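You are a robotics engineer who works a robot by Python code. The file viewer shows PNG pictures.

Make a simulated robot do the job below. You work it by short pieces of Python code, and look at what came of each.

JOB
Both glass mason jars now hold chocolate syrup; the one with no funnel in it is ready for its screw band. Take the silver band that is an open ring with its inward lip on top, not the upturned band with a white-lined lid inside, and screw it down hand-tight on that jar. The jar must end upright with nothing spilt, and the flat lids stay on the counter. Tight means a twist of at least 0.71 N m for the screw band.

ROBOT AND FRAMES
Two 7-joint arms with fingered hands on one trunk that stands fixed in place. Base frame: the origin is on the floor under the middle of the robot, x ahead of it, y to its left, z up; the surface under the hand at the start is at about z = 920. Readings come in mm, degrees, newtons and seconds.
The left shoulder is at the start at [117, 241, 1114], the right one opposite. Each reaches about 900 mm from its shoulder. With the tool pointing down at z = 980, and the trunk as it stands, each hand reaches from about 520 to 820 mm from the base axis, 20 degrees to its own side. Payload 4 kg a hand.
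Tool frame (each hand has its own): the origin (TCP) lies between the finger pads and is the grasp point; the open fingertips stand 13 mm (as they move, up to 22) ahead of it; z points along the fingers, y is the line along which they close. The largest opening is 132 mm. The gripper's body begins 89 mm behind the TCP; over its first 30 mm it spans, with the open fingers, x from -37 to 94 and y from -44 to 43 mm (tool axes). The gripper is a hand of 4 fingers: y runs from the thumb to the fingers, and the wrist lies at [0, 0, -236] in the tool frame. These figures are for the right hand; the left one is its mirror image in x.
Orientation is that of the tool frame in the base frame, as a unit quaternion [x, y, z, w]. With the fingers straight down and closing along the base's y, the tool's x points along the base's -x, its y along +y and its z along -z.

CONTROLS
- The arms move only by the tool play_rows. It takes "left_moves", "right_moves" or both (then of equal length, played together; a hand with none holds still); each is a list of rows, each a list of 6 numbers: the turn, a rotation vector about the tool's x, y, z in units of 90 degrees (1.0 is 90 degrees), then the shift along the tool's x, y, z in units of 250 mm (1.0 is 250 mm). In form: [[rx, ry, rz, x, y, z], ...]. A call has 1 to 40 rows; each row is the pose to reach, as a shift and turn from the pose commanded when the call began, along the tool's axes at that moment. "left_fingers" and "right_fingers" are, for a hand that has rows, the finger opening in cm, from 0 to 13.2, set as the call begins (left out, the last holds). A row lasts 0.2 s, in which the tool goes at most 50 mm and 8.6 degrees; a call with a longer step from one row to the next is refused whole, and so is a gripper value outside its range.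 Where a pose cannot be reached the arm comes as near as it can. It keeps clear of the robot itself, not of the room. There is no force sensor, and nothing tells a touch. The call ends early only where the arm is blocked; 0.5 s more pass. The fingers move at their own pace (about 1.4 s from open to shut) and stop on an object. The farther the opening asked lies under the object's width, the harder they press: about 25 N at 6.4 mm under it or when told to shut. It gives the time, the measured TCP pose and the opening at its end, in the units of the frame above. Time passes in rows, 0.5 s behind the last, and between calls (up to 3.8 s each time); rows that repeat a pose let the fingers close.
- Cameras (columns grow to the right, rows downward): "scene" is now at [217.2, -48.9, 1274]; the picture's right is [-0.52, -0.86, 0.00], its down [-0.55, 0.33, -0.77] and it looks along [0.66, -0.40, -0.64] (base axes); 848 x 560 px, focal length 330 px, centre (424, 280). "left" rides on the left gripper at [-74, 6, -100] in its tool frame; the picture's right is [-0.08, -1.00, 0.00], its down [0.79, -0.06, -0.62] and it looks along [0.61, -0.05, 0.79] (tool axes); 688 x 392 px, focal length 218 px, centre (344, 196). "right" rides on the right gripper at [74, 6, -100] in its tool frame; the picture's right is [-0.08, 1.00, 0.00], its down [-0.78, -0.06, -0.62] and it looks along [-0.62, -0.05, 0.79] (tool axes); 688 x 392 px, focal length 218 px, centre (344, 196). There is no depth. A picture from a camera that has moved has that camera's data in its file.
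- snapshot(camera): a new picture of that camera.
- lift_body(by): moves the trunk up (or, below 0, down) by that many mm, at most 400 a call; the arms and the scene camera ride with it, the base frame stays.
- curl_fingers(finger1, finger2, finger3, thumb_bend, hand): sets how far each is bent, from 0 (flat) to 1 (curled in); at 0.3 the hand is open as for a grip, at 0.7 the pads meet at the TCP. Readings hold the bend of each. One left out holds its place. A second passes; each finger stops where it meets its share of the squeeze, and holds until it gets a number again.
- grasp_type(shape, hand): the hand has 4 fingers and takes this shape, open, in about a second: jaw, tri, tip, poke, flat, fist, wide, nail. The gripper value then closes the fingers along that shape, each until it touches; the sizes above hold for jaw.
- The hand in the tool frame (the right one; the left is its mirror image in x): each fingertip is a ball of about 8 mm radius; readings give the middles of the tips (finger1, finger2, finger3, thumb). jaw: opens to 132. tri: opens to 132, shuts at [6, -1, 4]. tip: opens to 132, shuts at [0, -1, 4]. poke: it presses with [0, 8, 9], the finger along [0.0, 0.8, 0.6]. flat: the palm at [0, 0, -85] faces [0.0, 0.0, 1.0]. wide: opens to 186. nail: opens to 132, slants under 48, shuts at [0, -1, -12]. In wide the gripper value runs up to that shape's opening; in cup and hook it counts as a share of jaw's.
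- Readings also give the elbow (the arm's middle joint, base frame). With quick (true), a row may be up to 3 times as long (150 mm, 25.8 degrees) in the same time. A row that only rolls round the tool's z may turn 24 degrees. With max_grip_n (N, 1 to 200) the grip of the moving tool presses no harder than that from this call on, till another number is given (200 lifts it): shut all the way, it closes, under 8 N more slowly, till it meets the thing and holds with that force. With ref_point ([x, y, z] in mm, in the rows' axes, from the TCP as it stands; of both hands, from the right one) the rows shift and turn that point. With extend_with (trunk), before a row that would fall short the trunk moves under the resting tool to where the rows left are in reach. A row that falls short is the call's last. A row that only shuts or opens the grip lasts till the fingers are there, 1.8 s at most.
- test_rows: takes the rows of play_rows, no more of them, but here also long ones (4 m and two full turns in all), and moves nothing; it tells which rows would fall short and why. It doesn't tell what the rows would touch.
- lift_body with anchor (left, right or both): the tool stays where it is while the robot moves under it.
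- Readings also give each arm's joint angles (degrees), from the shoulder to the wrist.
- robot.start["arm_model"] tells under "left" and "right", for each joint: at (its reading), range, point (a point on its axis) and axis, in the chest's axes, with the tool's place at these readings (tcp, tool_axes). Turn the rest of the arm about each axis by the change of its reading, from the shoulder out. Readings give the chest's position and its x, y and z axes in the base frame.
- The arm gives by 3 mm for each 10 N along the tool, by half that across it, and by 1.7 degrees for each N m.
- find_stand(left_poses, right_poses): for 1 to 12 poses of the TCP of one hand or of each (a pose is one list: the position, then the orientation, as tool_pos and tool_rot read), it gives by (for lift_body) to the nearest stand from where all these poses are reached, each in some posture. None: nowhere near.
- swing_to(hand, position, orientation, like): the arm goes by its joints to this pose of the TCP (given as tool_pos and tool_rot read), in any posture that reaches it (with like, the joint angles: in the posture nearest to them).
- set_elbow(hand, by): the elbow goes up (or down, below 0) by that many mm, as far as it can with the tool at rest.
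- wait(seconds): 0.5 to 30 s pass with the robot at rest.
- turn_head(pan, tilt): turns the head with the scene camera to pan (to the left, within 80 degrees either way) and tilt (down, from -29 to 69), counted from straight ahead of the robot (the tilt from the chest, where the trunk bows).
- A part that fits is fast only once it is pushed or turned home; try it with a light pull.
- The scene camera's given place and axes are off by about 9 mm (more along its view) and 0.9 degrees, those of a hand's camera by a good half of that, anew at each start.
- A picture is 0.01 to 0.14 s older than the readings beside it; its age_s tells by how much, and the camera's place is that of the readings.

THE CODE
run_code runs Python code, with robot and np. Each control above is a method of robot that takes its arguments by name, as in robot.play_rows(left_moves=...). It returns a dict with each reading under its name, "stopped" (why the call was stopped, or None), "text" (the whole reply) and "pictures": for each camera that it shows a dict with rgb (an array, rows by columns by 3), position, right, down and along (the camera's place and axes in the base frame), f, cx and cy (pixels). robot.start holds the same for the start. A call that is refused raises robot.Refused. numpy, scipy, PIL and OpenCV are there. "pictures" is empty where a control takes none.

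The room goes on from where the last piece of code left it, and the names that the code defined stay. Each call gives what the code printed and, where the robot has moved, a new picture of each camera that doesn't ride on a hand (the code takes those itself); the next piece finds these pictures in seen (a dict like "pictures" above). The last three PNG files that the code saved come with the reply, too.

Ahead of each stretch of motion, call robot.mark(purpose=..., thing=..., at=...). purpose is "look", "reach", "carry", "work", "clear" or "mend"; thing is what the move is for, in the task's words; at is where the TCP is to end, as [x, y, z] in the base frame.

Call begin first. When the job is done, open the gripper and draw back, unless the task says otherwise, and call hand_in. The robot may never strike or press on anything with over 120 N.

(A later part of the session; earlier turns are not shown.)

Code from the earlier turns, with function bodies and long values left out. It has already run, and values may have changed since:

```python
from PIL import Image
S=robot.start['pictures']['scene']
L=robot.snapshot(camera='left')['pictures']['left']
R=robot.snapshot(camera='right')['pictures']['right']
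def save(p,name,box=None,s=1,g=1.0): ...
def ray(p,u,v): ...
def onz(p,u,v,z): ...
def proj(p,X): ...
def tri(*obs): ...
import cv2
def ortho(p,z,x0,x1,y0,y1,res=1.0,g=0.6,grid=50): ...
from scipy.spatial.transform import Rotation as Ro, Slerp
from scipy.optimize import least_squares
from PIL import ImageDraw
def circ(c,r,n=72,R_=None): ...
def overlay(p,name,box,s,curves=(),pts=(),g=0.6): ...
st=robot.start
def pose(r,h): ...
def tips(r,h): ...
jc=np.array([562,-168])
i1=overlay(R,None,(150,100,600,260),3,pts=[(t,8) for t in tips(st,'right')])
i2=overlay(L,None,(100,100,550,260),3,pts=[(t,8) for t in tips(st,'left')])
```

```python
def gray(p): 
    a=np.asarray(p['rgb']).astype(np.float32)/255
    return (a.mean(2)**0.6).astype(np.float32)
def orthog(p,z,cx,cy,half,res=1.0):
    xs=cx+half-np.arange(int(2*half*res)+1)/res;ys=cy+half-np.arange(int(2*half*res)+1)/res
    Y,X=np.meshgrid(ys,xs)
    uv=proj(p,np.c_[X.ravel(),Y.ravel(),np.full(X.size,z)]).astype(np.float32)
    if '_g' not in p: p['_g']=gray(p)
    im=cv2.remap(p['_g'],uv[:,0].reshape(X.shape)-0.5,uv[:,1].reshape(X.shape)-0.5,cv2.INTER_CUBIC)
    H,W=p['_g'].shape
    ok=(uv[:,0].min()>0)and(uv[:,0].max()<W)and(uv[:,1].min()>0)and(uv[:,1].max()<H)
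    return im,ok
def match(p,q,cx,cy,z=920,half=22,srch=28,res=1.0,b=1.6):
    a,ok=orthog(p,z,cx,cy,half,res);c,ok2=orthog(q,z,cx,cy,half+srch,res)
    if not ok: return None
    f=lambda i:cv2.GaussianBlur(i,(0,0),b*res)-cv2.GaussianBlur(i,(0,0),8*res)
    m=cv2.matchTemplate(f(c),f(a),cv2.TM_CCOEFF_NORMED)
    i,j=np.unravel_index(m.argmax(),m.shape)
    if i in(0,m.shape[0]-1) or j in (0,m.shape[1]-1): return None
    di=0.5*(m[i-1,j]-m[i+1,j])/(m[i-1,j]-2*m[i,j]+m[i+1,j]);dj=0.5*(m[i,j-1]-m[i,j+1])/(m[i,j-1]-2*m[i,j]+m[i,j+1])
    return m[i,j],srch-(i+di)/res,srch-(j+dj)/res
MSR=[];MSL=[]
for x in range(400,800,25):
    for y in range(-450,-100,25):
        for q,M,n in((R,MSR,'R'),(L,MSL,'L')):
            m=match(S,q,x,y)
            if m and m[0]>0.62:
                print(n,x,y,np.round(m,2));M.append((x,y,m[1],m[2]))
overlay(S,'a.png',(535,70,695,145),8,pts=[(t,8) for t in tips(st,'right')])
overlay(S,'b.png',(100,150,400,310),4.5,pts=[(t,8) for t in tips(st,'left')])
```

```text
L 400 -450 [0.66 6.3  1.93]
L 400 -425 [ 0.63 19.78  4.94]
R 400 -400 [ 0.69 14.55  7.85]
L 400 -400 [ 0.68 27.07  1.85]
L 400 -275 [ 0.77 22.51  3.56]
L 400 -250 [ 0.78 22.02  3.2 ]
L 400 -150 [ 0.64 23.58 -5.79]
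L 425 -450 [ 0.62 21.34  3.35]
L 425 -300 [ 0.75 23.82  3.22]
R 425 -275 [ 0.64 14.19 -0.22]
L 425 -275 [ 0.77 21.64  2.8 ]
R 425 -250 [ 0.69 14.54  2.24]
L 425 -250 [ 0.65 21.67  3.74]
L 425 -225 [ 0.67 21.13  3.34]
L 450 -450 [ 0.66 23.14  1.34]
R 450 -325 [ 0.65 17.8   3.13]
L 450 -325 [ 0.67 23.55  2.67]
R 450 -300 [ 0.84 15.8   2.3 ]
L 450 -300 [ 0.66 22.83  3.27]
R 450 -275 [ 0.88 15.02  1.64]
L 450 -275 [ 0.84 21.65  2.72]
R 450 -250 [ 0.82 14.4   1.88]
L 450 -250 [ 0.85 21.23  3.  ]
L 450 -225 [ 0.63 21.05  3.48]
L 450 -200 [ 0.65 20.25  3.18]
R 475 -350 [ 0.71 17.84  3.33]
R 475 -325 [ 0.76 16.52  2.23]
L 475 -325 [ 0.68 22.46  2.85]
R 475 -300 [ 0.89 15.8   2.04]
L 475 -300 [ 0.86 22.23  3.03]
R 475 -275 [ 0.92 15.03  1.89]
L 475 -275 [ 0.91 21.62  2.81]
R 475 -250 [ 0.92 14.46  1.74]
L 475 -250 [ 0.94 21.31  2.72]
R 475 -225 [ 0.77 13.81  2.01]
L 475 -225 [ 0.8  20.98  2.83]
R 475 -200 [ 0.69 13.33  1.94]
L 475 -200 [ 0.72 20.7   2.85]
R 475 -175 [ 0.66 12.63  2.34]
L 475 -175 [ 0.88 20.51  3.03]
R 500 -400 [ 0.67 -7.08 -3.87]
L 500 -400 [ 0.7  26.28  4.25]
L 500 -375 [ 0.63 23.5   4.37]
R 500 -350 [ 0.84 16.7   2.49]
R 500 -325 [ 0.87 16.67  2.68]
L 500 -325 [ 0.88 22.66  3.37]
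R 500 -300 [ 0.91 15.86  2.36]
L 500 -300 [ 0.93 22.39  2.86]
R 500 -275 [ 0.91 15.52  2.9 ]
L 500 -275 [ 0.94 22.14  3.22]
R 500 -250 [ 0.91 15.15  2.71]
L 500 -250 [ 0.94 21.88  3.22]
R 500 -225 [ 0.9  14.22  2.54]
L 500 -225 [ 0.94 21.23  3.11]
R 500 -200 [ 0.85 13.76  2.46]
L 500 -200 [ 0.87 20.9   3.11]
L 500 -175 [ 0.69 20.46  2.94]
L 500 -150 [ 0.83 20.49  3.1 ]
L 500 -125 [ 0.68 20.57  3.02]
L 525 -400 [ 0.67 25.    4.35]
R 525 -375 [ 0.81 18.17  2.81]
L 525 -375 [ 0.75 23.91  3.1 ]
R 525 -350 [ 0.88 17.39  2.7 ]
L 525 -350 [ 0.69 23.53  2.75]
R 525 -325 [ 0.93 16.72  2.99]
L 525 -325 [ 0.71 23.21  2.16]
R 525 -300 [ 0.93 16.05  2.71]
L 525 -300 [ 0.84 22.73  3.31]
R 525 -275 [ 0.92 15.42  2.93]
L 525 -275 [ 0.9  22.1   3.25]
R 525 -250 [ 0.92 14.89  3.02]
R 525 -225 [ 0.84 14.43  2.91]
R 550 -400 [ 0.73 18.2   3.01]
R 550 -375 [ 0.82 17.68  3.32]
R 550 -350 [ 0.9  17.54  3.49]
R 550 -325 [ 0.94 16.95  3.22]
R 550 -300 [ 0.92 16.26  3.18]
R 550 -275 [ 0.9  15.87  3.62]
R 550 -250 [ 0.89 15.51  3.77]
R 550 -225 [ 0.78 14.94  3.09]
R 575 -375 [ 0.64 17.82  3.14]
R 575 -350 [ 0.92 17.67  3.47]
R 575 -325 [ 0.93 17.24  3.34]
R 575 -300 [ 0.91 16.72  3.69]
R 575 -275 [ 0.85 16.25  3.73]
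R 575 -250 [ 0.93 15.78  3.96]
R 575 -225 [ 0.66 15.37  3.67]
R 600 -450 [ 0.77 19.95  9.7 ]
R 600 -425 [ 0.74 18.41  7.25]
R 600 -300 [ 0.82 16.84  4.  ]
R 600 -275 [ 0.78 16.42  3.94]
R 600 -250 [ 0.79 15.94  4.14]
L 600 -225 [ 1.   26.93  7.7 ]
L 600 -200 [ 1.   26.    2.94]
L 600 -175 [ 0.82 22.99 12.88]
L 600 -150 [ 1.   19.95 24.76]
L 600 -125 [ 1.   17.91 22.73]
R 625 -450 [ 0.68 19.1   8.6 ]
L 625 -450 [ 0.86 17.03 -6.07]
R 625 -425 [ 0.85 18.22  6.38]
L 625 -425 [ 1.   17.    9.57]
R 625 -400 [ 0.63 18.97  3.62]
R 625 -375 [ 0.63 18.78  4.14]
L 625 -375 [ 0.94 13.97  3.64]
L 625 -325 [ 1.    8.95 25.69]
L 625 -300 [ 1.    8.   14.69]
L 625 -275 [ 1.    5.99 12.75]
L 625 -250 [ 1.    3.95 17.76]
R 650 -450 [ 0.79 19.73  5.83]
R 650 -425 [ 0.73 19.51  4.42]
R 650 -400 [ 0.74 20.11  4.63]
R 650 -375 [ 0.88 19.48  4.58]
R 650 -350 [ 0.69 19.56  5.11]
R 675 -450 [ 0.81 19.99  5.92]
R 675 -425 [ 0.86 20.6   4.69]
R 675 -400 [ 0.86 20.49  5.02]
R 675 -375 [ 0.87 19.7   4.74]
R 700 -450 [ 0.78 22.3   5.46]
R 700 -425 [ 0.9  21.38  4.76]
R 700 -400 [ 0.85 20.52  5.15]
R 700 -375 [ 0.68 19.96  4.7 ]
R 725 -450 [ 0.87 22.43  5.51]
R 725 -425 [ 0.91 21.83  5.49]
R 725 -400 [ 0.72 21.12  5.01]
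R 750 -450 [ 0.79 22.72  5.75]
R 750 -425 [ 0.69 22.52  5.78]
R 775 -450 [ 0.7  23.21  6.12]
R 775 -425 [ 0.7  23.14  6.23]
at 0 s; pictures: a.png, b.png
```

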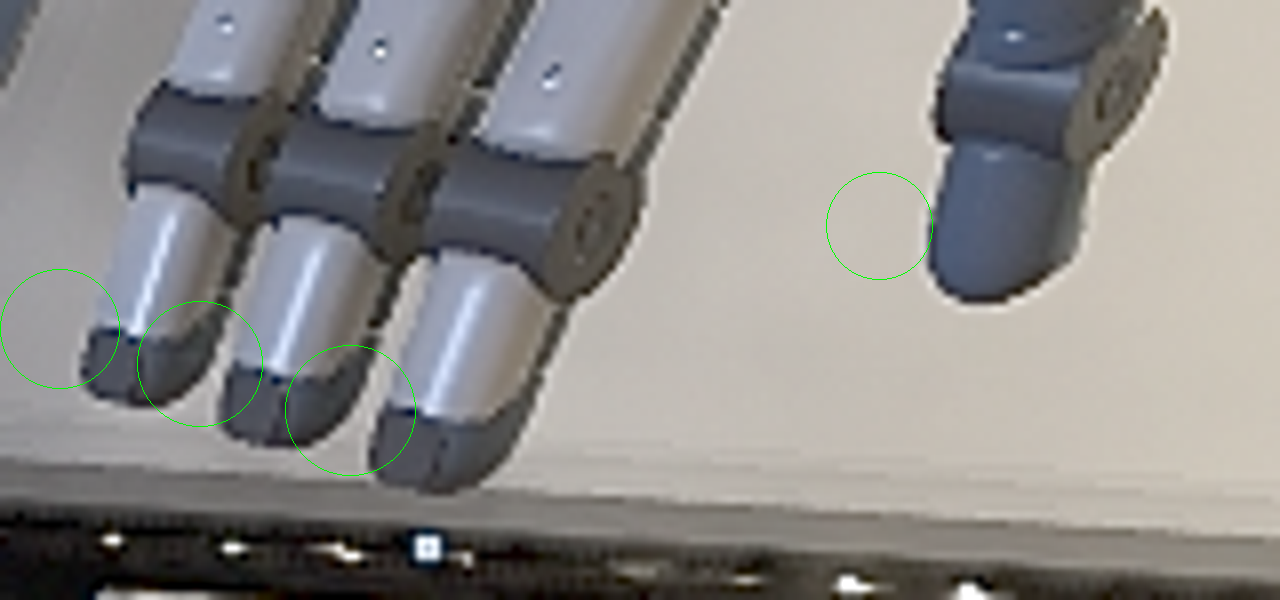

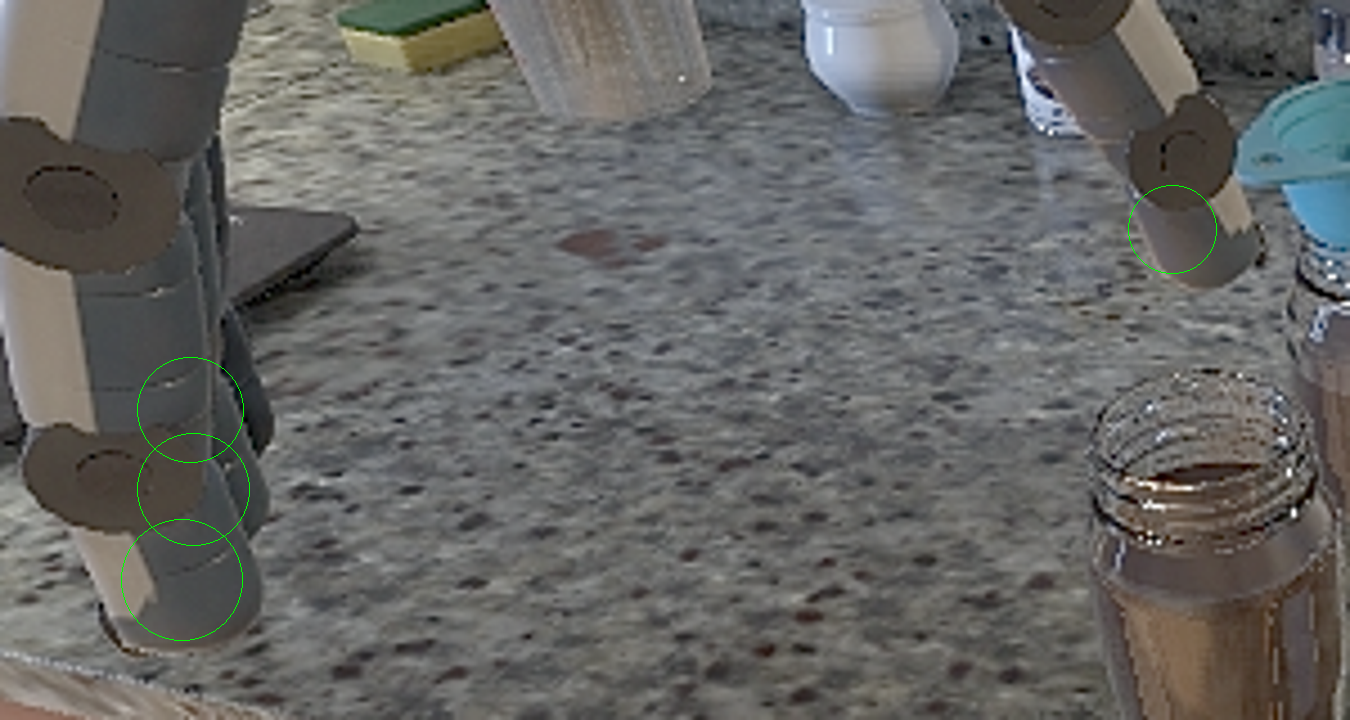

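```python
S['cam']='scene';R['cam']='right';L['cam']='left'
CAL={'scene':np.zeros(6),'right':np.zeros(6),'left':np.zeros(6)};ZC=920.
def fix(p,cal=None):
    c=(cal or CAL)[p['cam']]
    A=np.c_[p['right'],p['down'],p['along']]
    u,_,vt=np.linalg.svd(A);A=u@vt
    B=A@Ro.from_rotvec(np.radians(c[3:])).as_matrix()
    q=dict(p);q.update(position=np.array(p['position'])+A@c[:3],right=B[:,0],down=B[:,1],along=B[:,2]);return q
def onzs(p,uv,z):
    d=p['along']+np.outer((uv[:,0]-p['cx'])/p['f'],p['right'])+np.outer((uv[:,1]-p['cy'])/p['f'],p['down'])
    return p['position']+d*((z-p['position'][2])/d[:,2])[:,None]
PAIRS=[]
def addpair(p,q,M,pp,qq,z):
    M=np.array(M);a=proj(pp,np.c_[M[:,:2],np.full(len(M),z)]);b=proj(qq,np.c_[M[:,:2]+M[:,2:4],np.full(len(M),z)])
    PAIRS.append((p,q,a,b))
addpair(S,R,[m for m in MSR if 445<m[0] and abs(m[2]-17)<8 and abs(m[3]-4)<3 and not(590<m[0]<660 and m[1]<-410)],S,R,920)
addpair(S,L,[m for m in MSL if 420<m[0]<530 and -360<m[1]],S,L,920)
tr=tips(st,'right');tl=tips(st,'left')
TIP=[(S,tr[2],(535+140/8,70+348/8),2),(S,tr[1],(535+280/8,70+385/8),2),(S,tr[0],(535+436/8,70+428/8),2),(S,tr[3],(535+985/8,70+246/8),3),
(S,tl[3],(100+1205/4.5,150+242/4.5),3),(S,tl[2],(100+198/4.5,150+590/4.5),3),
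(R,tr[0],(150+1003/3,100+108/3),2),(R,tr[1],(150+968/3,100+229/3),2),(R,tr[2],(150+938/3,100+320/3),2),(R,tr[3],(150+228/3,100+278/3),4),
(L,tl[0],(100+290/3,100+(600-480)/3),2),(L,tl[1],(100+332/3,100+(720-480)/3),2),(L,tl[2],(100+365/3,100+(810-480)/3),2),(L,tl[3],(100+1103/3,100+(765-480)/3),4)]
def solve():
    global CAL,ZC
    def res(x):
        cal={'scene':x[:6],'right':x[6:12],'left':x[12:18]};z=x[18];r=[]
        for p,q,a,b in PAIRS:
            r.append((onzs(fix(p,cal),a,z)-onzs(fix(q,cal),b,z))[:,:2].ravel()/(0.25*np.sqrt(max(len(a),10)/3)))
        for p,X,uv,s in TIP: r.append((proj(fix(p,cal),X)[0]-uv)/s)
        r+= [x[:3]/[6,6,9],x[3:6]/0.7,x[6:9]/3.5,x[9:12]/0.4,x[12:15]/3.5,x[15:18]/0.4,[(z-920)/3]]
        return np.concatenate(r)
    s=least_squares(res,np.r_[CAL['scene'],CAL['right'],CAL['left'],ZC],loss='soft_l1')
    x=s.x;CAL={'scene':x[:6],'right':x[6:12],'left':x[12:18]};ZC=x[18]
    sd=np.sqrt(np.diag(np.linalg.inv(s.jac.T@s.jac)))
    print({k:np.round(v,2) for k,v in CAL.items()},round(ZC,1));print('sd',np.round(sd,2))
    for p,q,a,b in PAIRS:
        e=(onzs(fix(p),a,ZC)-onzs(fix(q),b,ZC))[:,:2];print(p['cam'],q['cam'],len(a),np.round(e.mean(0),2),np.round(np.median(abs(e),0),2))
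    print(np.round([proj(fix(p),X)[0]-uv for p,X,uv,s in TIP],1).tolist())
solve()
Sf,Rf,Lf=fix(S),fix(R),fix(L)
print('ring top',tri((Sf,494.6,207.9),(Rf,319.6,213.8)))
Image.fromarray(np.hstack([ortho(Sf,ZC+19,560,820,-600,-360,2.8),ortho(Rf,ZC+19,560,820,-600,-360,2.8)])).save('c.png')
```

```text
{'scene': array([-2.26, -1.54,  6.8 ,  0.59, -0.86, -0.29]), 'right': array([-0.38,  0.89, -2.72,  0.07, -0.57,  0.16]), 'left': array([-0.38, -0.43,  2.12, -0.77,  0.12,  0.08])} 917.0
sd [2.08 1.34 1.27 0.15 0.28 0.16 1.03 0.99 1.37 0.23 0.3  0.2  1.34 1.2
 1.32 0.37 0.25 0.2  1.62]
scene right 64 [-0.01 -0.02] [0.19 0.2 ]
scene left 30 [-0.07  0.  ] [0.18 0.23]
[[0.4, -0.2], [1.1, -0.5], [1.1, -0.1], [-0.4, -0.7], [-0.3, 0.5], [-1.3, 2.3], [-0.3, 1.4], [0.4, -0.5], [1.1, -0.9], [-1.4, 1.8], [-0.8, 1.0], [1.4, -1.7], [0.4, -2.1], [0.1, -1.0]]
ring top (array([ 710.1194152 , -510.0482031 ,  935.66063738]), [np.float64(1.061192167072716), np.float64(1.0611921670725735)])
at 0 s; pictures: c.png
```

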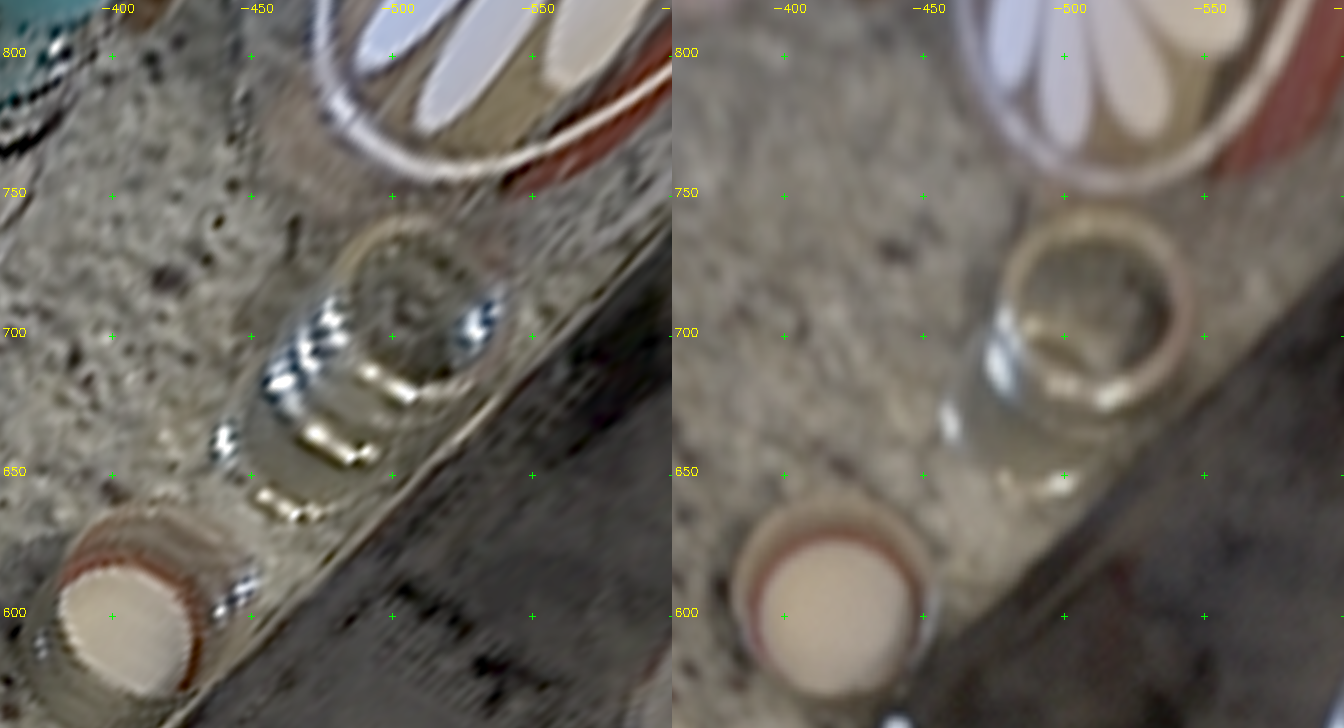

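```python
print('flower',tri((Sf,472.4,168.4),(Rf,332.5,258)))
save(S,'a.png',(425,45,555,240),5,0.7)
save(R,'b.png',(240,190,380,392),5,0.7)
# jar fit in scene
rimp=np.array([[315,100],[200,125],[130,165],[108,215],[150,280],[280,305],[400,280],[470,225],[478,185],[440,135],[380,107]])/8+[330,220]
def fr(x):
    P=onzs(Sf,rimp,x[2]);return np.hypot(P[:,0]-x[0],P[:,1]-x[1])-x[3]
for z in(1025,1030,1035,1040):
    s=least_squares(lambda x:fr([x[0],x[1],z,x[2]]),[560,-160,32]);print(z,np.round(s.x,1),np.round(s.fun,1))
botp=np.array([[160,765],[200,810],[260,835],[330,845],[420,832],[500,785],[535,745]])/8+[330,220]
P=onzs(Sf,botp,ZC+3);s=least_squares(lambda x:np.hypot(P[:,0]-x[0],P[:,1]-x[1])-x[2],[560,-160,35]);print(s.x,s.fun)
```

```text
flower (array([ 769.29394811, -485.25136547, 1009.42089958]), [np.float64(0.4654640682864386), np.float64(0.4654640682867192)])
1025 [ 586.8 -170.8   31.2] [ 0.6 -0.4  0.4 -0.2 -0.  -0.3  0.4  0.4 -0.1 -0.9  0.2]
1030 [ 579.4 -168.3   30.5] [ 0.6 -0.4  0.4 -0.2 -0.  -0.3  0.4  0.3 -0.1 -0.9  0.2]
1035 [ 572.  -165.9   29.9] [ 0.6 -0.4  0.4 -0.2 -0.  -0.3  0.4  0.3 -0.1 -0.8  0.2]
1040 [ 564.6 -163.4   29.3] [ 0.6 -0.4  0.4 -0.2 -0.  -0.3  0.3  0.3 -0.1 -0.8  0.2]
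[ 575.65721669 -165.02431517   37.91935109] [ 0.11030107  0.08129466 -0.39147516 -0.05490323  0.47248193 -0.16067735
 -0.05702192]
at 0 s; pictures: a.png, b.png
```

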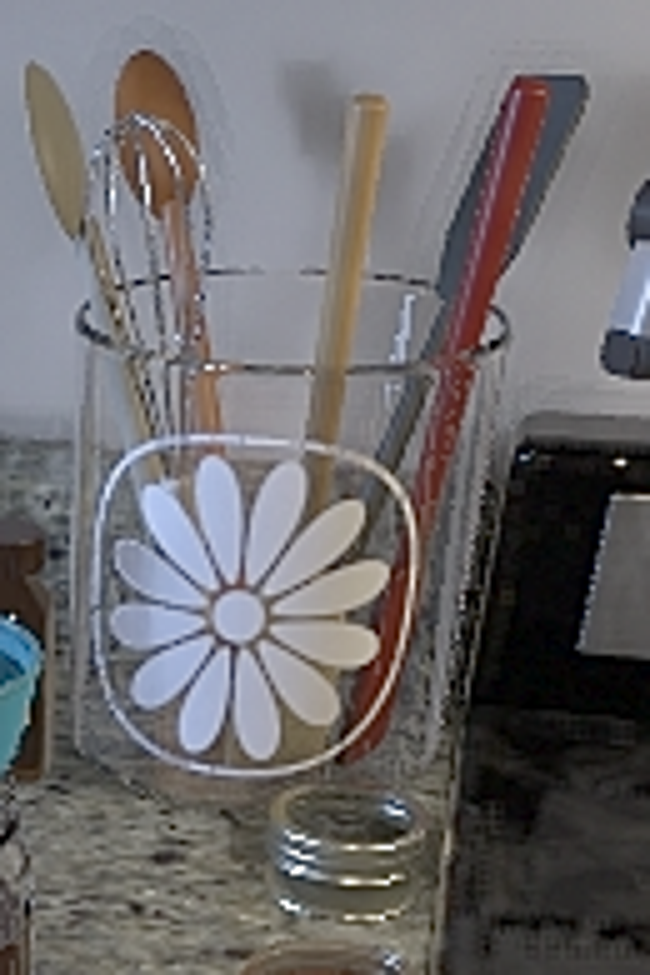

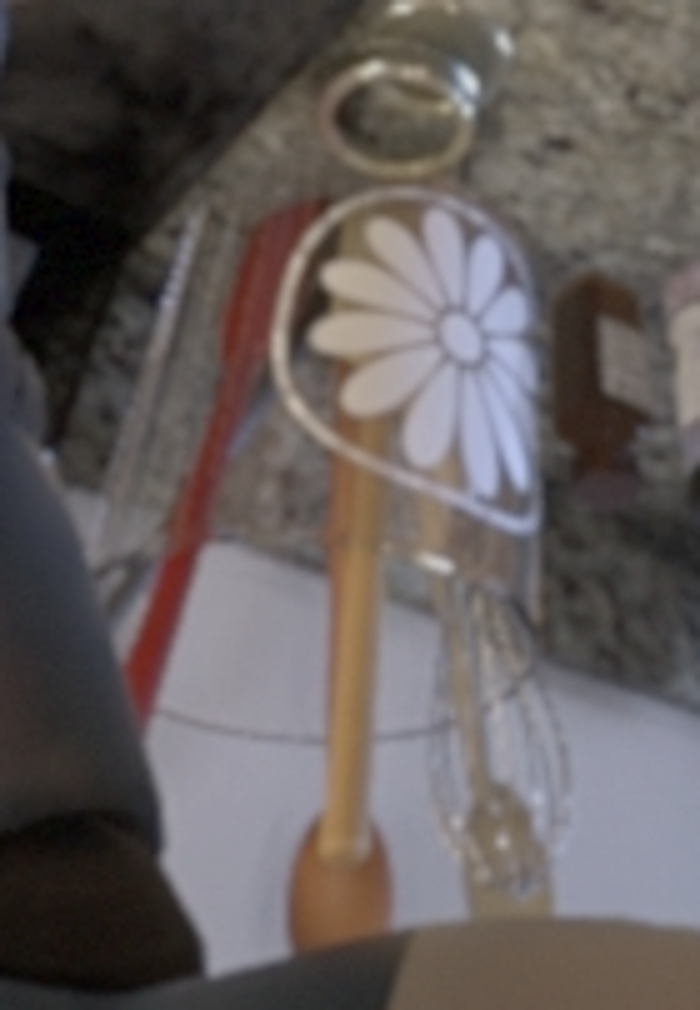

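```python
hs=np.array([[78,318],[100,343],[180,367],[280,371],[370,369],[470,353],[508,325],[480,300],[370,275],[230,272],[120,288]])/5+[425,45]
hr=np.array([[160,712],[240,733],[320,741],[400,737],[470,718],[525,678],[100,590],[150,555],[420,560]])/5+[240,190]
def f(x):
    P=np.r_[onzs(Sf,hs,x[2]),onzs(Rf,hr,x[2])];return np.hypot(P[:,0]-x[0],P[:,1]-x[1])-x[3]
s=least_squares(f,[820,-540,1110,80]);print(np.round(s.x,1),np.round(s.fun,1));HOLD=s.x
print('wood top',tri((Sf,425+369/5,45+100/5),(Rf,240+343/5,190+852/5)))
print('red at rim',tri((Sf,425+460/5,45+355/5),(Rf,240+183/5,190+548/5)))
print('red bottom',tri((Sf,425+360/5,45+755/5),(Rf,240+295/5,190+210/5)))
for z in (1190,1200,1210): print('red top',onz(Sf,425+530/5,45+82/5,z))
print('funnel jar',onz(Sf,409,255,ZC), 'funnel top',tri((Sf,320+435/5,150+135/5),(Rf,896/2,487/2)))
overlay(Sf,'a.png',(330,45,555,335),3.5,[circ([*HOLD[:2],HOLD[2]],HOLD[3]),circ([*HOLD[:2],ZC],HOLD[3]),circ([710,-510,936],35),circ([575,-166,1033],30.5),circ([575,-166,1000],38),circ([575,-166,922],38)])
save(L,'b.png',(390,0,570,60),7,0.7)
```

```text
[ 834.4 -550.4 1105.6   91.3] [-1.6  2.3  7.4  0.  -1.2 -0.7  0.7  2.5  4.7  0.5 -1.8  0.4 -0.5 -0.7
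 -0.5 -1.8 -2.  -5.2 -1.3 -1.3]
wood top (array([ 748.7682314 , -507.41303905, 1194.31699257]), [np.float64(0.1177800977989355), np.float64(0.11778009779892669)])
red at rim (array([ 757.61464532, -579.20703102, 1101.69352514]), [np.float64(0.436734713301489), np.float64(0.4367347133015226)])
red bottom (array([ 777.13461454, -574.00417556,  922.08615018]), [np.float64(0.38335129871042756), np.float64(0.3833512987104536)])
red top [ 786.34107737 -621.49503236 1190.        ]
red top [ 716.70951188 -550.79214418 1200.        ]
red top [ 647.0779464  -480.08925599 1210.        ]
funnel jar [ 674.01518872 -278.17423874  916.97397897] funnel top (array([ 677.10699517, -283.06051065, 1062.75295361]), [np.float64(1.9220849195135827), np.float64(1.9220849195134813)])
at 0 s; pictures: a.png, b.png
```

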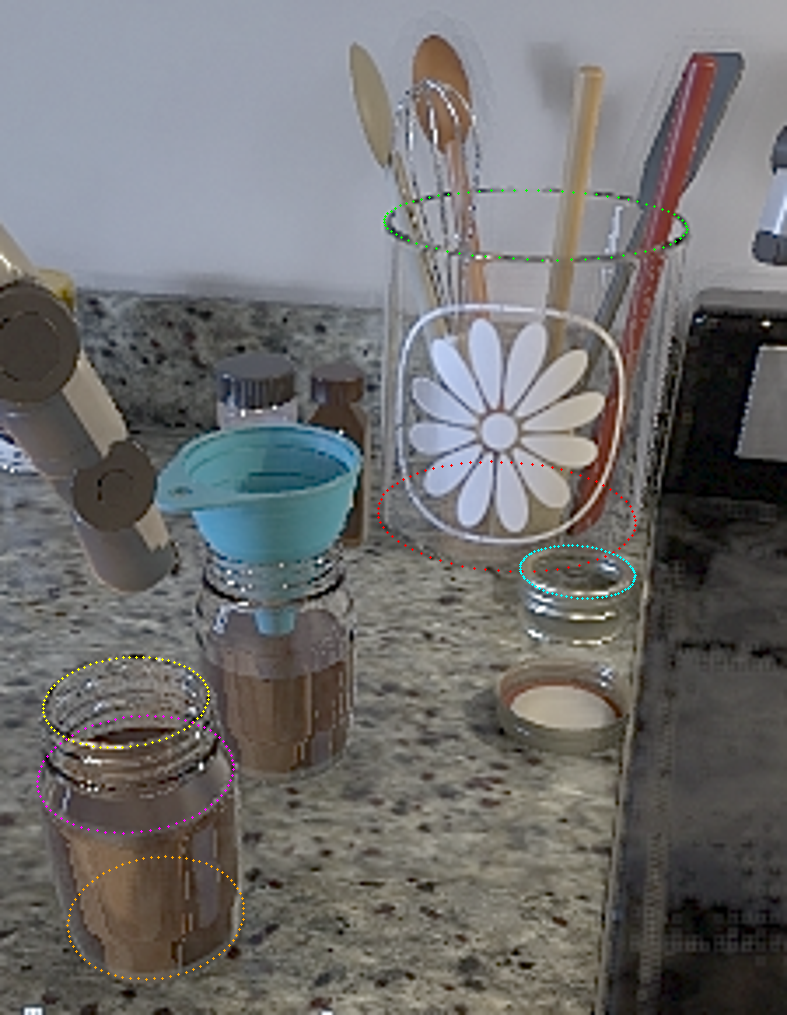

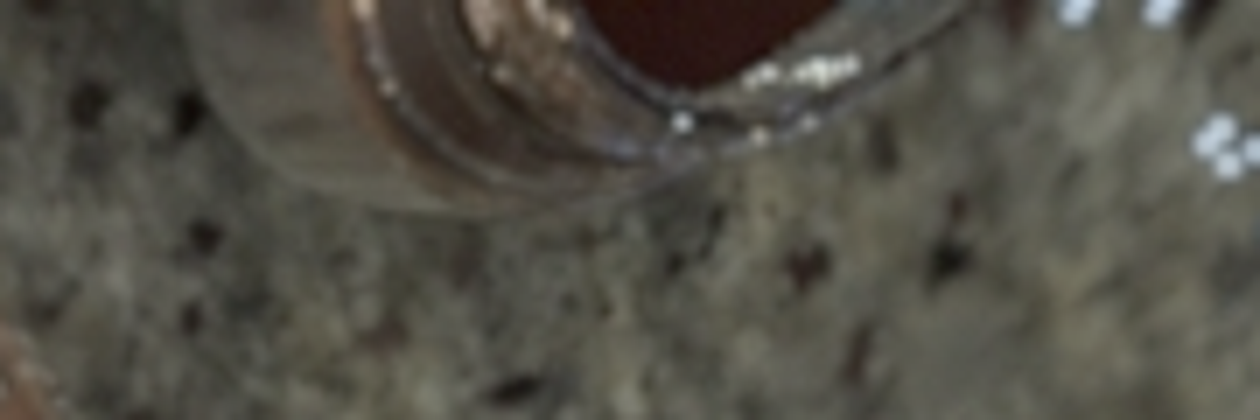

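```python
def ortho2(p,z,c,az,hl,hw,res,g=0.55):
    a=np.radians(az);e1=np.array([np.cos(a),np.sin(a)]);e2=np.array([-np.sin(a),np.cos(a)])
    s=np.arange(hl,-hl,-1/res);t=np.arange(hw,-hw,-1/res);T,Sx=np.meshgrid(t,s)
    P=np.array(c)+Sx.ravel()[:,None]*e1+T.ravel()[:,None]*e2
    uv=proj(p,np.c_[P,np.full(len(P),z)]).astype(np.float32)
    a_=((np.asarray(p['rgb']).astype(float)/255)**g*255).astype(np.uint8)
    im=cv2.remap(a_,uv[:,0].reshape(T.shape)-0.5,uv[:,1].reshape(T.shape)-0.5,cv2.INTER_CUBIC)
    for k in range(-int(hl//50)*50,int(hl)+1,50):
        for m in range(-int(hw//10)*10,int(hw)+1,10):
            cv2.drawMarker(im,(int((hw-m)*res),int((hl-k)*res)),(255,0,0) if m==0 else (0,255,0),cv2.MARKER_CROSS,5,1)
    return im
Image.fromarray(np.hstack([ortho2(p,ZC,(545,-400),-45.5,280,90,2.2) for p in (Sf,Rf,Lf)])).save('a.png')
print('burner centre',tri((Sf,606,214),(Rf,419/2,317/2)))
save(L,'b.png',(420,0,688,200),4.5,0.5)
save(S,'c.png',(470,170,650,420),4.5,0.5)
```

```text
burner centre (array([ 559.29426673, -685.30660021,  940.46831924]), [np.float64(6.035394736813713), np.float64(6.035394736813774)])
at 0 s; pictures: a.png, b.png, c.png
```

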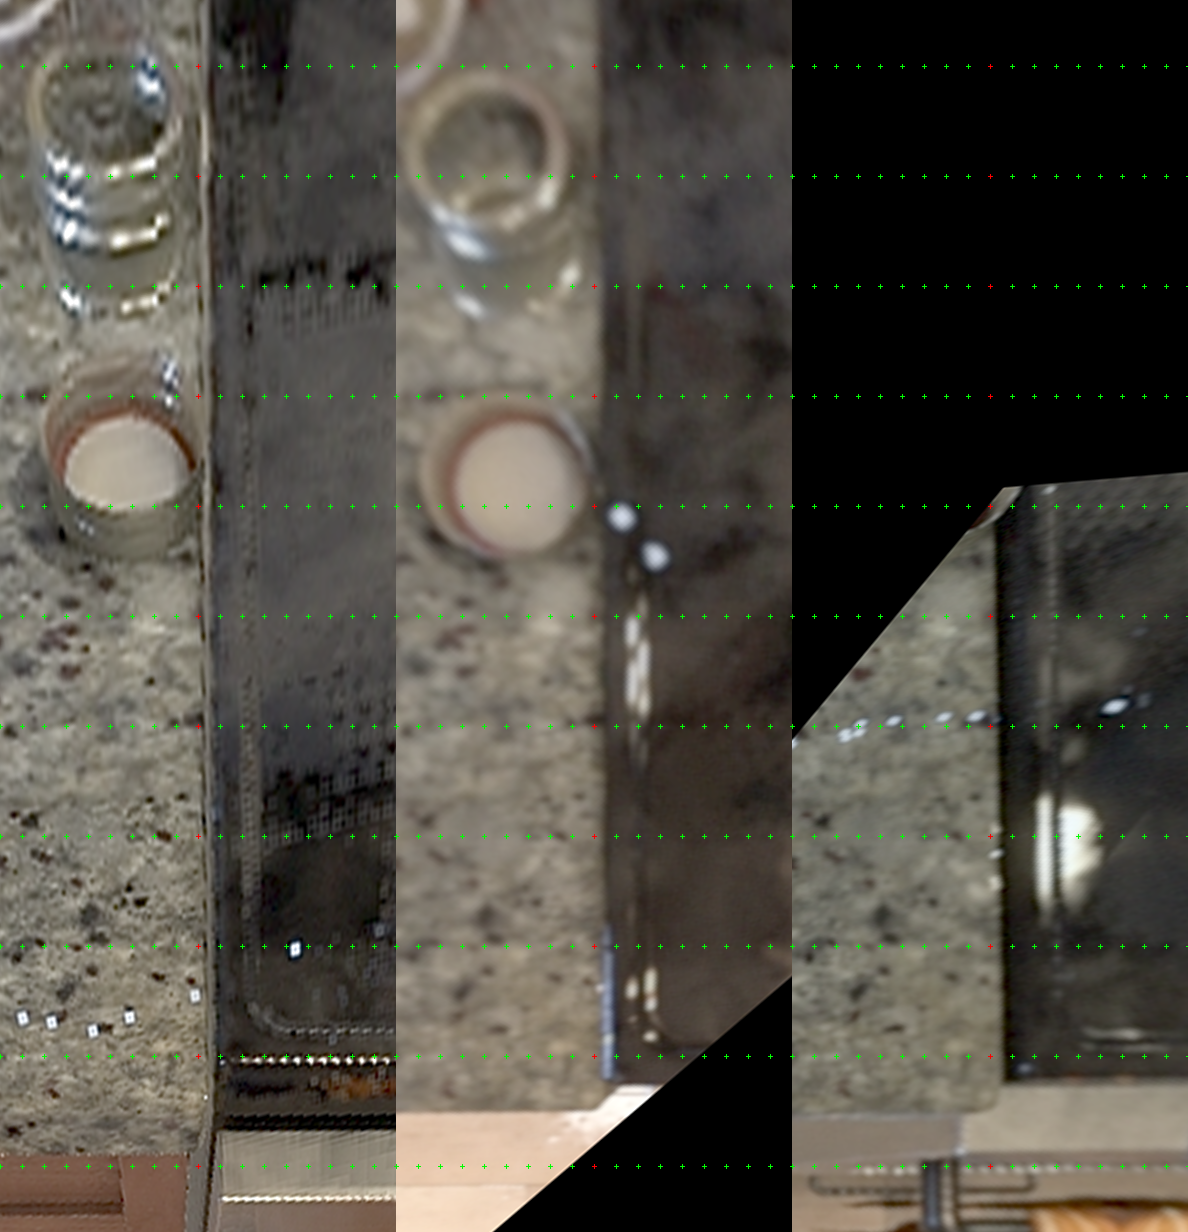

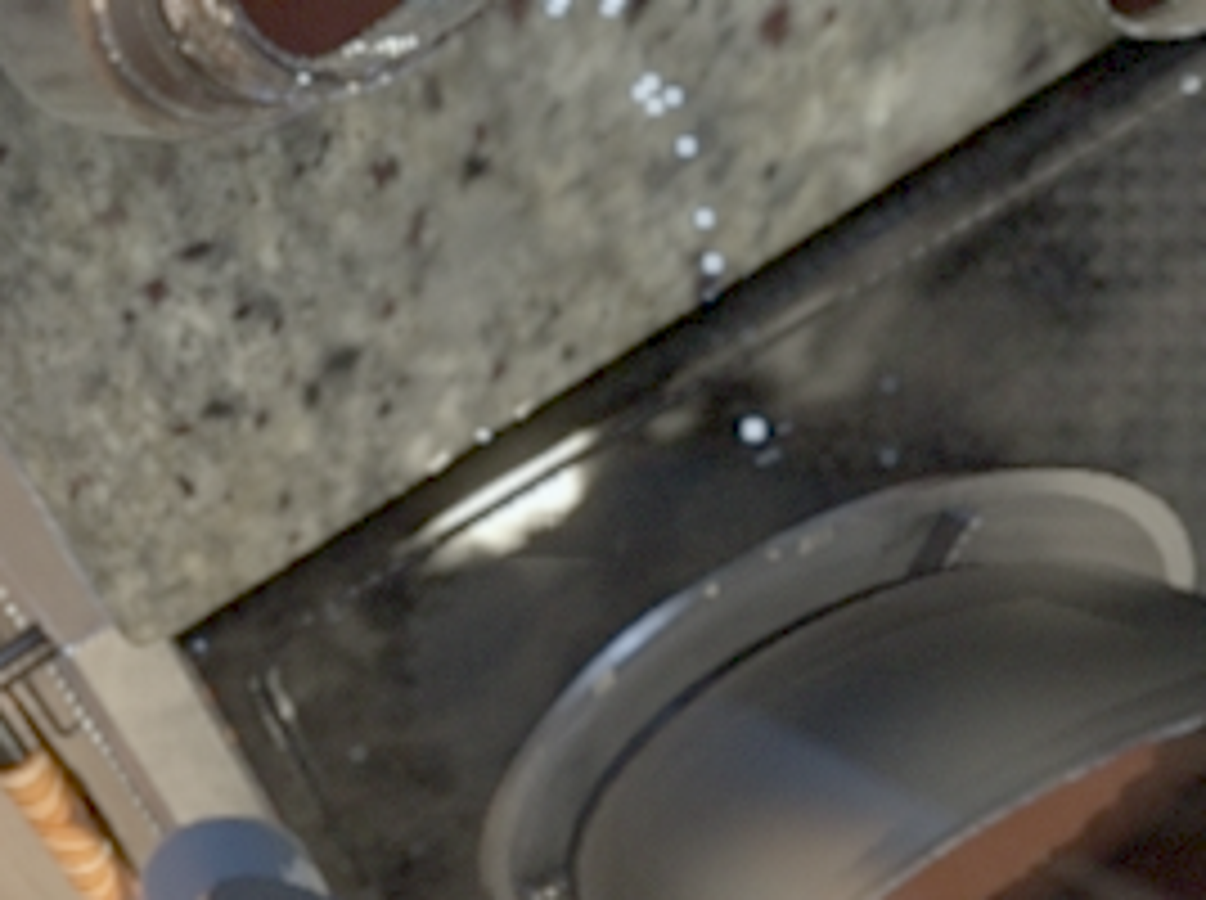

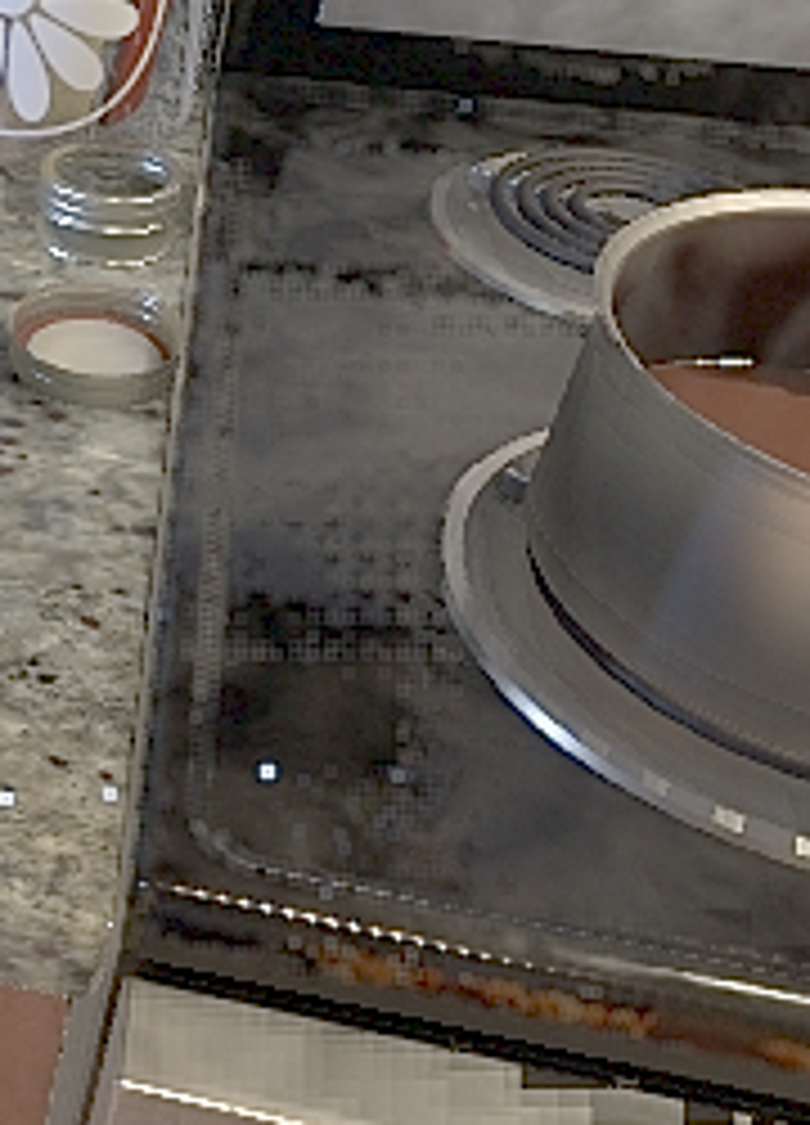

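```python
AM=st['arm_model']
def fk(h,q,r=None,full=False):
    r=r or st;m=AM[h];T=np.eye(4);pts=[]
    for i in range(7):
        a=np.array(m['axis'][i]);a=a/np.linalg.norm(a);p=np.array(m['point'][i])
        pts.append(T[:3,:3]@p+T[:3,3])
        Rr=Ro.from_rotvec(a*np.radians(q[i]-m['at'][i])).as_matrix();G=np.eye(4);G[:3,:3]=Rr;G[:3,3]=p-Rr@p;T=T@G
    C=np.array(r['chest axes']).T;c=np.array(r['chest position'])
    P=C@(T[:3,:3]@np.array(m['tcp'])+T[:3,3])+c;Rm=C@T[:3,:3]@np.array(m['tool_axes']).T
    return (P,Rm,np.array(pts)@C.T+c) if full else (P,Rm)
def ik(h,P,Rm,q0,r=None,w=0.02):
    lo,hi=np.array(AM[h]['range']).T
    def f(q):
        p,Rq=fk(h,q,r);return np.r_[p-P,3*np.degrees(Ro.from_matrix(Rq@Rm.T).as_rotvec()),w*(q-q0)]
    s=least_squares(f,np.clip(q0,lo+.01,hi-.01),bounds=(lo,hi));return s.x,np.linalg.norm(s.fun[:6])
def Rz(a): return Ro.from_euler('z',a,degrees=True).as_matrix()
def Rdown(azx,lean=0,roll=0):
    # tool z down, tool x at azimuth azx; lean>0 moves the wrist toward tool +x
    return Rz(azx-180)@np.diag([-1.,1,-1])@Ro.from_euler('yx',[-lean,roll],degrees=True).as_matrix()
def Rside(az,pitch=0):
    z=np.array([np.cos(np.radians(az))*np.cos(np.radians(pitch)),np.sin(np.radians(az))*np.cos(np.radians(pitch)),-np.sin(np.radians(pitch))])
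    y=np.array([-np.sin(np.radians(az)),np.cos(np.radians(az)),0]);return np.c_[np.cross(y,z),y,z]
CMD={'left':(np.array([456.3,-56.4,1154.2]),pose(st,'left')[1]),'right':(np.array([459.7,-432.1,1190.5]),pose(st,'right')[1])}
def torows(h,path):
    p0,R0=CMD[h];return [list(map(float,np.r_[Ro.from_matrix(R0.T@Rm).as_rotvec()/(np.pi/2),R0.T@(p-p0)/250])) for p,Rm in path]
def ease(n,k=0.25):
    t=np.linspace(0,1,2001);v=np.clip(np.minimum(t,1-t)/k,0.15,1);s=np.cumsum(v);s=(s-s[0])/(s[-1]-s[0]);return np.interp(np.arange(1,n+1)/n,t,s)
def bez(P,t):
    P=[np.array(p,float) for p in P]
    while len(P)>1:P=[(1-t)*a+t*b for a,b in zip(P[:-1],P[1:])]
    return P[0]
def mkpath(h,ctrl,R1,n,k=0.25,rf=1.0):
    p0,R0=CMD[h];sl=Slerp([0,1],Ro.from_matrix([R0,R1]))
    return [(bez([p0]+list(ctrl),t),sl(min(1,t/rf)).as_matrix()) for t in ease(n,k)]
def steps(h,path):
    pp=[CMD[h]]+path
    return max(np.linalg.norm(a[0]-b[0]) for a,b in zip(pp,pp[1:])),max(np.degrees(Ro.from_matrix(a[1].T@b[1]).magnitude()) for a,b in zip(pp,pp[1:]))
def sim(h,path,q0,r=None,every=3):
    q=np.array(q0,float)
    for i,(p,Rm) in enumerate(path):
        q,e=ik(h,p,Rm,q,r)
        if i%every==0 or i==len(path)-1: print(i,np.round(p),np.round(q),'err',round(e,1),'elbow',np.round(fk(h,q,r,True)[2][3]))
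    return q
print(Rdown(183,10).round(2))
JAR=np.array([575.,-166]);aL=-45;dL=np.array([np.cos(np.radians(aL)),np.sin(np.radians(aL))])
pL=mkpath('left',[[*(JAR-135*dL),1000],[*(JAR-85*dL),972]],Rside(aL),17)
pR=mkpath('right',[[600,-480,1150],[665,-503,1040]],Rdown(183,10),17)
print(steps('left',pL),steps('right',pR))
qL=sim('left',pL,st['left_joint angles']);qR=sim('right',pR,st['right_joint angles'])
print(robot.test_rows(left_moves=torows('left',pL),right_moves=torows('right',pR))['text'])
pR2=pR+mkpath('right',[[708,-510,944]],Rdown(183,8),1)
print(robot.test_rows(right_moves=torows('right',pR2))['text'])
sim('right',pR2[-1:],qR)
```

```text
[[-0.98 -0.05  0.17]
 [-0.05  1.    0.01]
 [-0.17  0.   -0.98]]
(np.float64(20.721010879236207), np.float64(7.66954083149649)) (np.float64(22.205650396819582), np.float64(0.8041273982811172))
0 [ 457.  -57. 1150.] [146.   7.  88.  86. 129.  95. -10.] err 0.0 elbow [ 379.  251. 1336.]
3 [ 464.  -61. 1111.] [145.  11.  87. 101. 117.  82.  -6.] err 0.0 elbow [ 380.  280. 1332.]
6 [ 476.  -70. 1054.] [144.  16.  82. 123.  87.  65.   9.] err 0.0 elbow [ 384.  306. 1320.]
9 [ 490.  -82. 1012.] [134.  16.  74. 137.  43.  68.  27.] err 0.0 elbow [ 416.  307. 1270.]
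12 [505. -96. 983.] [121.  15.  60. 138.  -1.  76.  31.] err 0.0 elbow [ 446.  305. 1192.]
15 [ 514. -105.  973.] [115.  14.  52. 133. -25.  77.  33.] err 0.0 elbow [ 453.  303. 1153.]
16 [ 515. -106.  972.] [115.  14.  52. 132. -27.  77.  33.] err 0.0 elbow [ 454.  303. 1150.]
0 [ 463. -433. 1189.] [ 169.  -16.  -60.   92.   30.  -88. -147.] err 0.0 elbow [ 278. -174. 1410.]
3 [ 500. -446. 1177.] [ 166.  -12.  -59.   86.   33.  -86. -146.] err 0.0 elbow [ 299. -194. 1402.]
6 [ 556. -465. 1149.] [ 159.   -7.  -57.   78.   36.  -84. -143.] err 0.0 elbow [ 331. -225. 1382.]
9 [ 604. -482. 1114.] [ 153.   -2.  -54.   71.   39.  -80. -142.] err 0.0 elbow [ 359. -252. 1358.]
12 [ 644. -496. 1071.] [ 148.    2.  -52.   66.   42.  -76. -142.] err 0.0 elbow [ 382. -275. 1330.]
15 [ 663. -502. 1043.] [ 144.    4.  -50.   64.   44.  -73. -142.] err 0.0 elbow [ 394. -286. 1312.]
16 [ 665. -503. 1040.] [ 144.    4.  -50.   63.   44.  -72. -142.] err 0.0 elbow [ 395. -287. 1311.]
every row is in reach
left fingertips at the last pose, as now bent (base frame): [[572.0, -58.0, 996.0], [572.0, -58.0, 973.0], [572.0, -58.0, 950.0], [465.0, -163.0, 972.0]]
right fingertips at the last pose, as now bent (base frame): [[639.0, -430.0, 1031.0], [662.0, -429.0, 1035.0], [684.0, -428.0, 1038.0], [669.0, -578.0, 1036.0]]
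every row is in reach
right fingertips at the last pose, as now bent (base frame): [[682.0, -438.0, 935.0], [704.0, -436.0, 938.0], [727.0, -435.0, 942.0], [712.0, -585.0, 939.0]]
0 [ 708. -510.  944.] [ 130.    9.  -47.   50.   46.  -70. -137.] err 0.0 elbow [ 431. -315. 1234.]
at 0 s; pictures: scene
```

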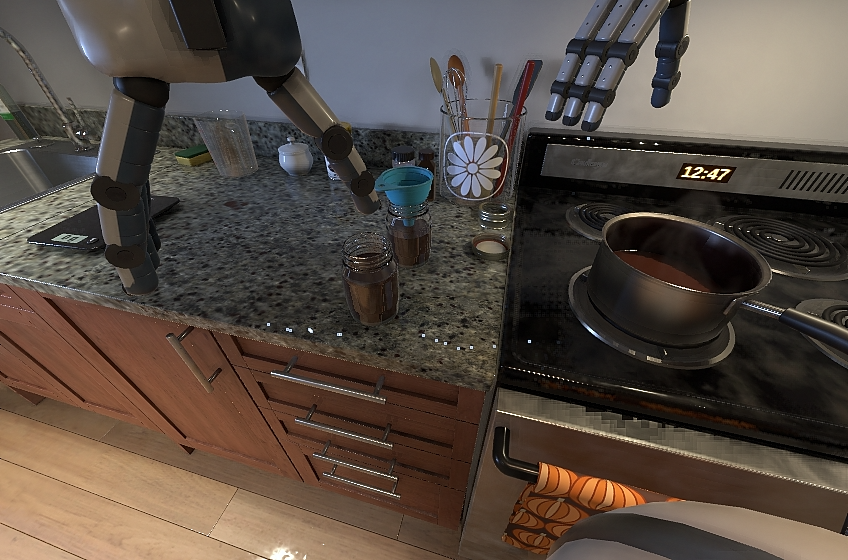

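```python
LOG=[]
def play(left=None,right=None,**kw):
    a=dict(kw)
    if left: a['left_moves']=torows('left',left)
    if right: a['right_moves']=torows('right',right)
    r=robot.play_rows(**a)
    if left: CMD['left']=left[-1]
    if right: CMD['right']=right[-1]
    LOG.append(r);global last;last=r
    report(r);return r
def report(r):
    print('t',r['time_s'],'stopped',r['stopped'])
    for h in('left','right'):
        if h+'_tool_pos' not in r: continue
        p,Rm=pose(r,h);e=np.degrees(Ro.from_matrix(Rm@CMD[h][1].T).as_rotvec())
        print(h,p,'dpos',np.round(p-CMD[h][0],1),'drot',np.round(e,2),'open',r[h+'_opening'],'q',r[h+'_joint angles'],'elbow',r[h+'_elbow'])
        print('   tips',r[h+'_fingertips'],r[h+'_bend'])
def snap(c):
    p=robot.snapshot(camera=c)['pictures'][c];p['cam']=c;return p
aL=-55;dL=np.array([np.cos(np.radians(aL)),np.sin(np.radians(aL))])
pL=mkpath('left',[[*(JAR-135*dL),1000],[*(JAR-80*dL),972]],Rside(aL),17)
pR=mkpath('right',[[610,-485,1150],[678,-507,1015]],Rdown(183,10),17)
print(steps('left',pL),steps('right',pR))
t=robot.test_rows(left_moves=torows('left',pL),right_moves=torows('right',pR))['text'];print(t)
assert t.startswith('every row')
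robot.mark(purpose='reach',thing='silver screw band (right hand) and the jar with no funnel (left hand)',at=[678,-507,1015])
r=play(pL,pR,right_fingers=9.2)
print(r['text'])
S1,R1,L1=snap('scene'),snap('right'),snap('left');r1=r
save(R1,'r.png',None,2,0.7);save(L1,'l.png',None,2,0.7)
```

```text
(np.float64(21.08275622994706), np.float64(7.9718213081399885)) (np.float64(23.83603238430392), np.float64(0.8041273982811172))
every row is in reach
left fingertips at the last pose, as now bent (base frame): [[593.0, -63.0, 996.0], [594.0, -63.0, 973.0], [594.0, -63.0, 950.0], [470.0, -148.0, 972.0]]
right fingertips at the last pose, as now bent (base frame): [[652.0, -434.0, 1006.0], [675.0, -433.0, 1010.0], [697.0, -432.0, 1013.0], [682.0, -582.0, 1011.0]]
t 2.2 stopped stopped in row 5 (right hand): the arm was blocked; the commanded pose is now the measured one
left [ 460.7  -59.9 1131.3] dpos [-68.4  40.6 159.3] drot [38.96 75.03 39.41] open 131.9 q [145.5, 9.7, 88.0, 94.4, 123.1, 87.4, -8.8] elbow [379.2, 269.1, 1333.4]
   tips [[-23.1, 74.4, 4.6], [0.0, 73.6, 5.4], [22.9, 74.2, 5.6], [-0.7, -76.5, 4.6]] [0.3, 0.3, 0.3, 0.3]
right [ 469.8 -431.3 1184.1] dpos [-208.2   75.7  169.1] drot [ 0.09  9.2  -2.85] open 51.8 q [169.2, -15.0, -58.6, 91.6, 30.5, -86.9, -146.4] elbow [282.8, -176.9, 1410.3]
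   tips [[22.9, 39.9, 5.2], [0.0, 39.1, 4.8], [-22.6, 39.3, 5.1], [0.2, -27.3, 2.5]] [0.51, 0.51, 0.51, 0.57]
time_s: 2.2
left_tool_pos: [460.7, -59.9, 1131.3]
left_tool_rot: [0.031, 0.997, -0.032, 0.065]
left_opening: 131.9
left_shape: jaw
left_bend: [0.3, 0.3, 0.3, 0.3]
left_fingertips: [[-23.1, 74.4, 4.6], [0.0, 73.6, 5.4], [22.9, 74.2, 5.6], [-0.7, -76.5, 4.6]]
left_joint angles: [145.5, 9.7, 88.0, 94.4, 123.1, 87.4, -8.8]
left_elbow: [379.2, 269.1, 1333.4]
right_tool_pos: [469.8, -431.3, 1184.1]
right_tool_rot: [-0.001, 1.0, 0.003, 0.007]
right_opening: 51.8
right_shape: jaw
right_bend: [0.51, 0.51, 0.51, 0.57]
right_fingertips: [[22.9, 39.9, 5.2], [0.0, 39.1, 4.8], [-22.6, 39.3, 5.1], [0.2, -27.3, 2.5]]
right_joint angles: [169.2, -15.0, -58.6, 91.6, 30.5, -86.9, -146.4]
right_elbow: [282.8, -176.9, 1410.3]
left joints allow a turn about the tool's z of: [170.0, -200.0]
right joints allow a turn about the tool's z of: [20.0, -20.0]
trunk travel left (down, up): [-129.0, 222.0]
chest position: [96.6, -1.4, 1118.0]
chest axes: [[0.9654, -0.0001, -0.2608], [0.0, 1.0, -0.0003], [0.2608, 0.0003, 0.9654]]
head pan, tilt: [-31.1, 40.0]
stopped in row 5 (right hand): the arm was blocked; the commanded pose is now the measured one
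at 3 s; pictures: scene, r.png, l.png
```

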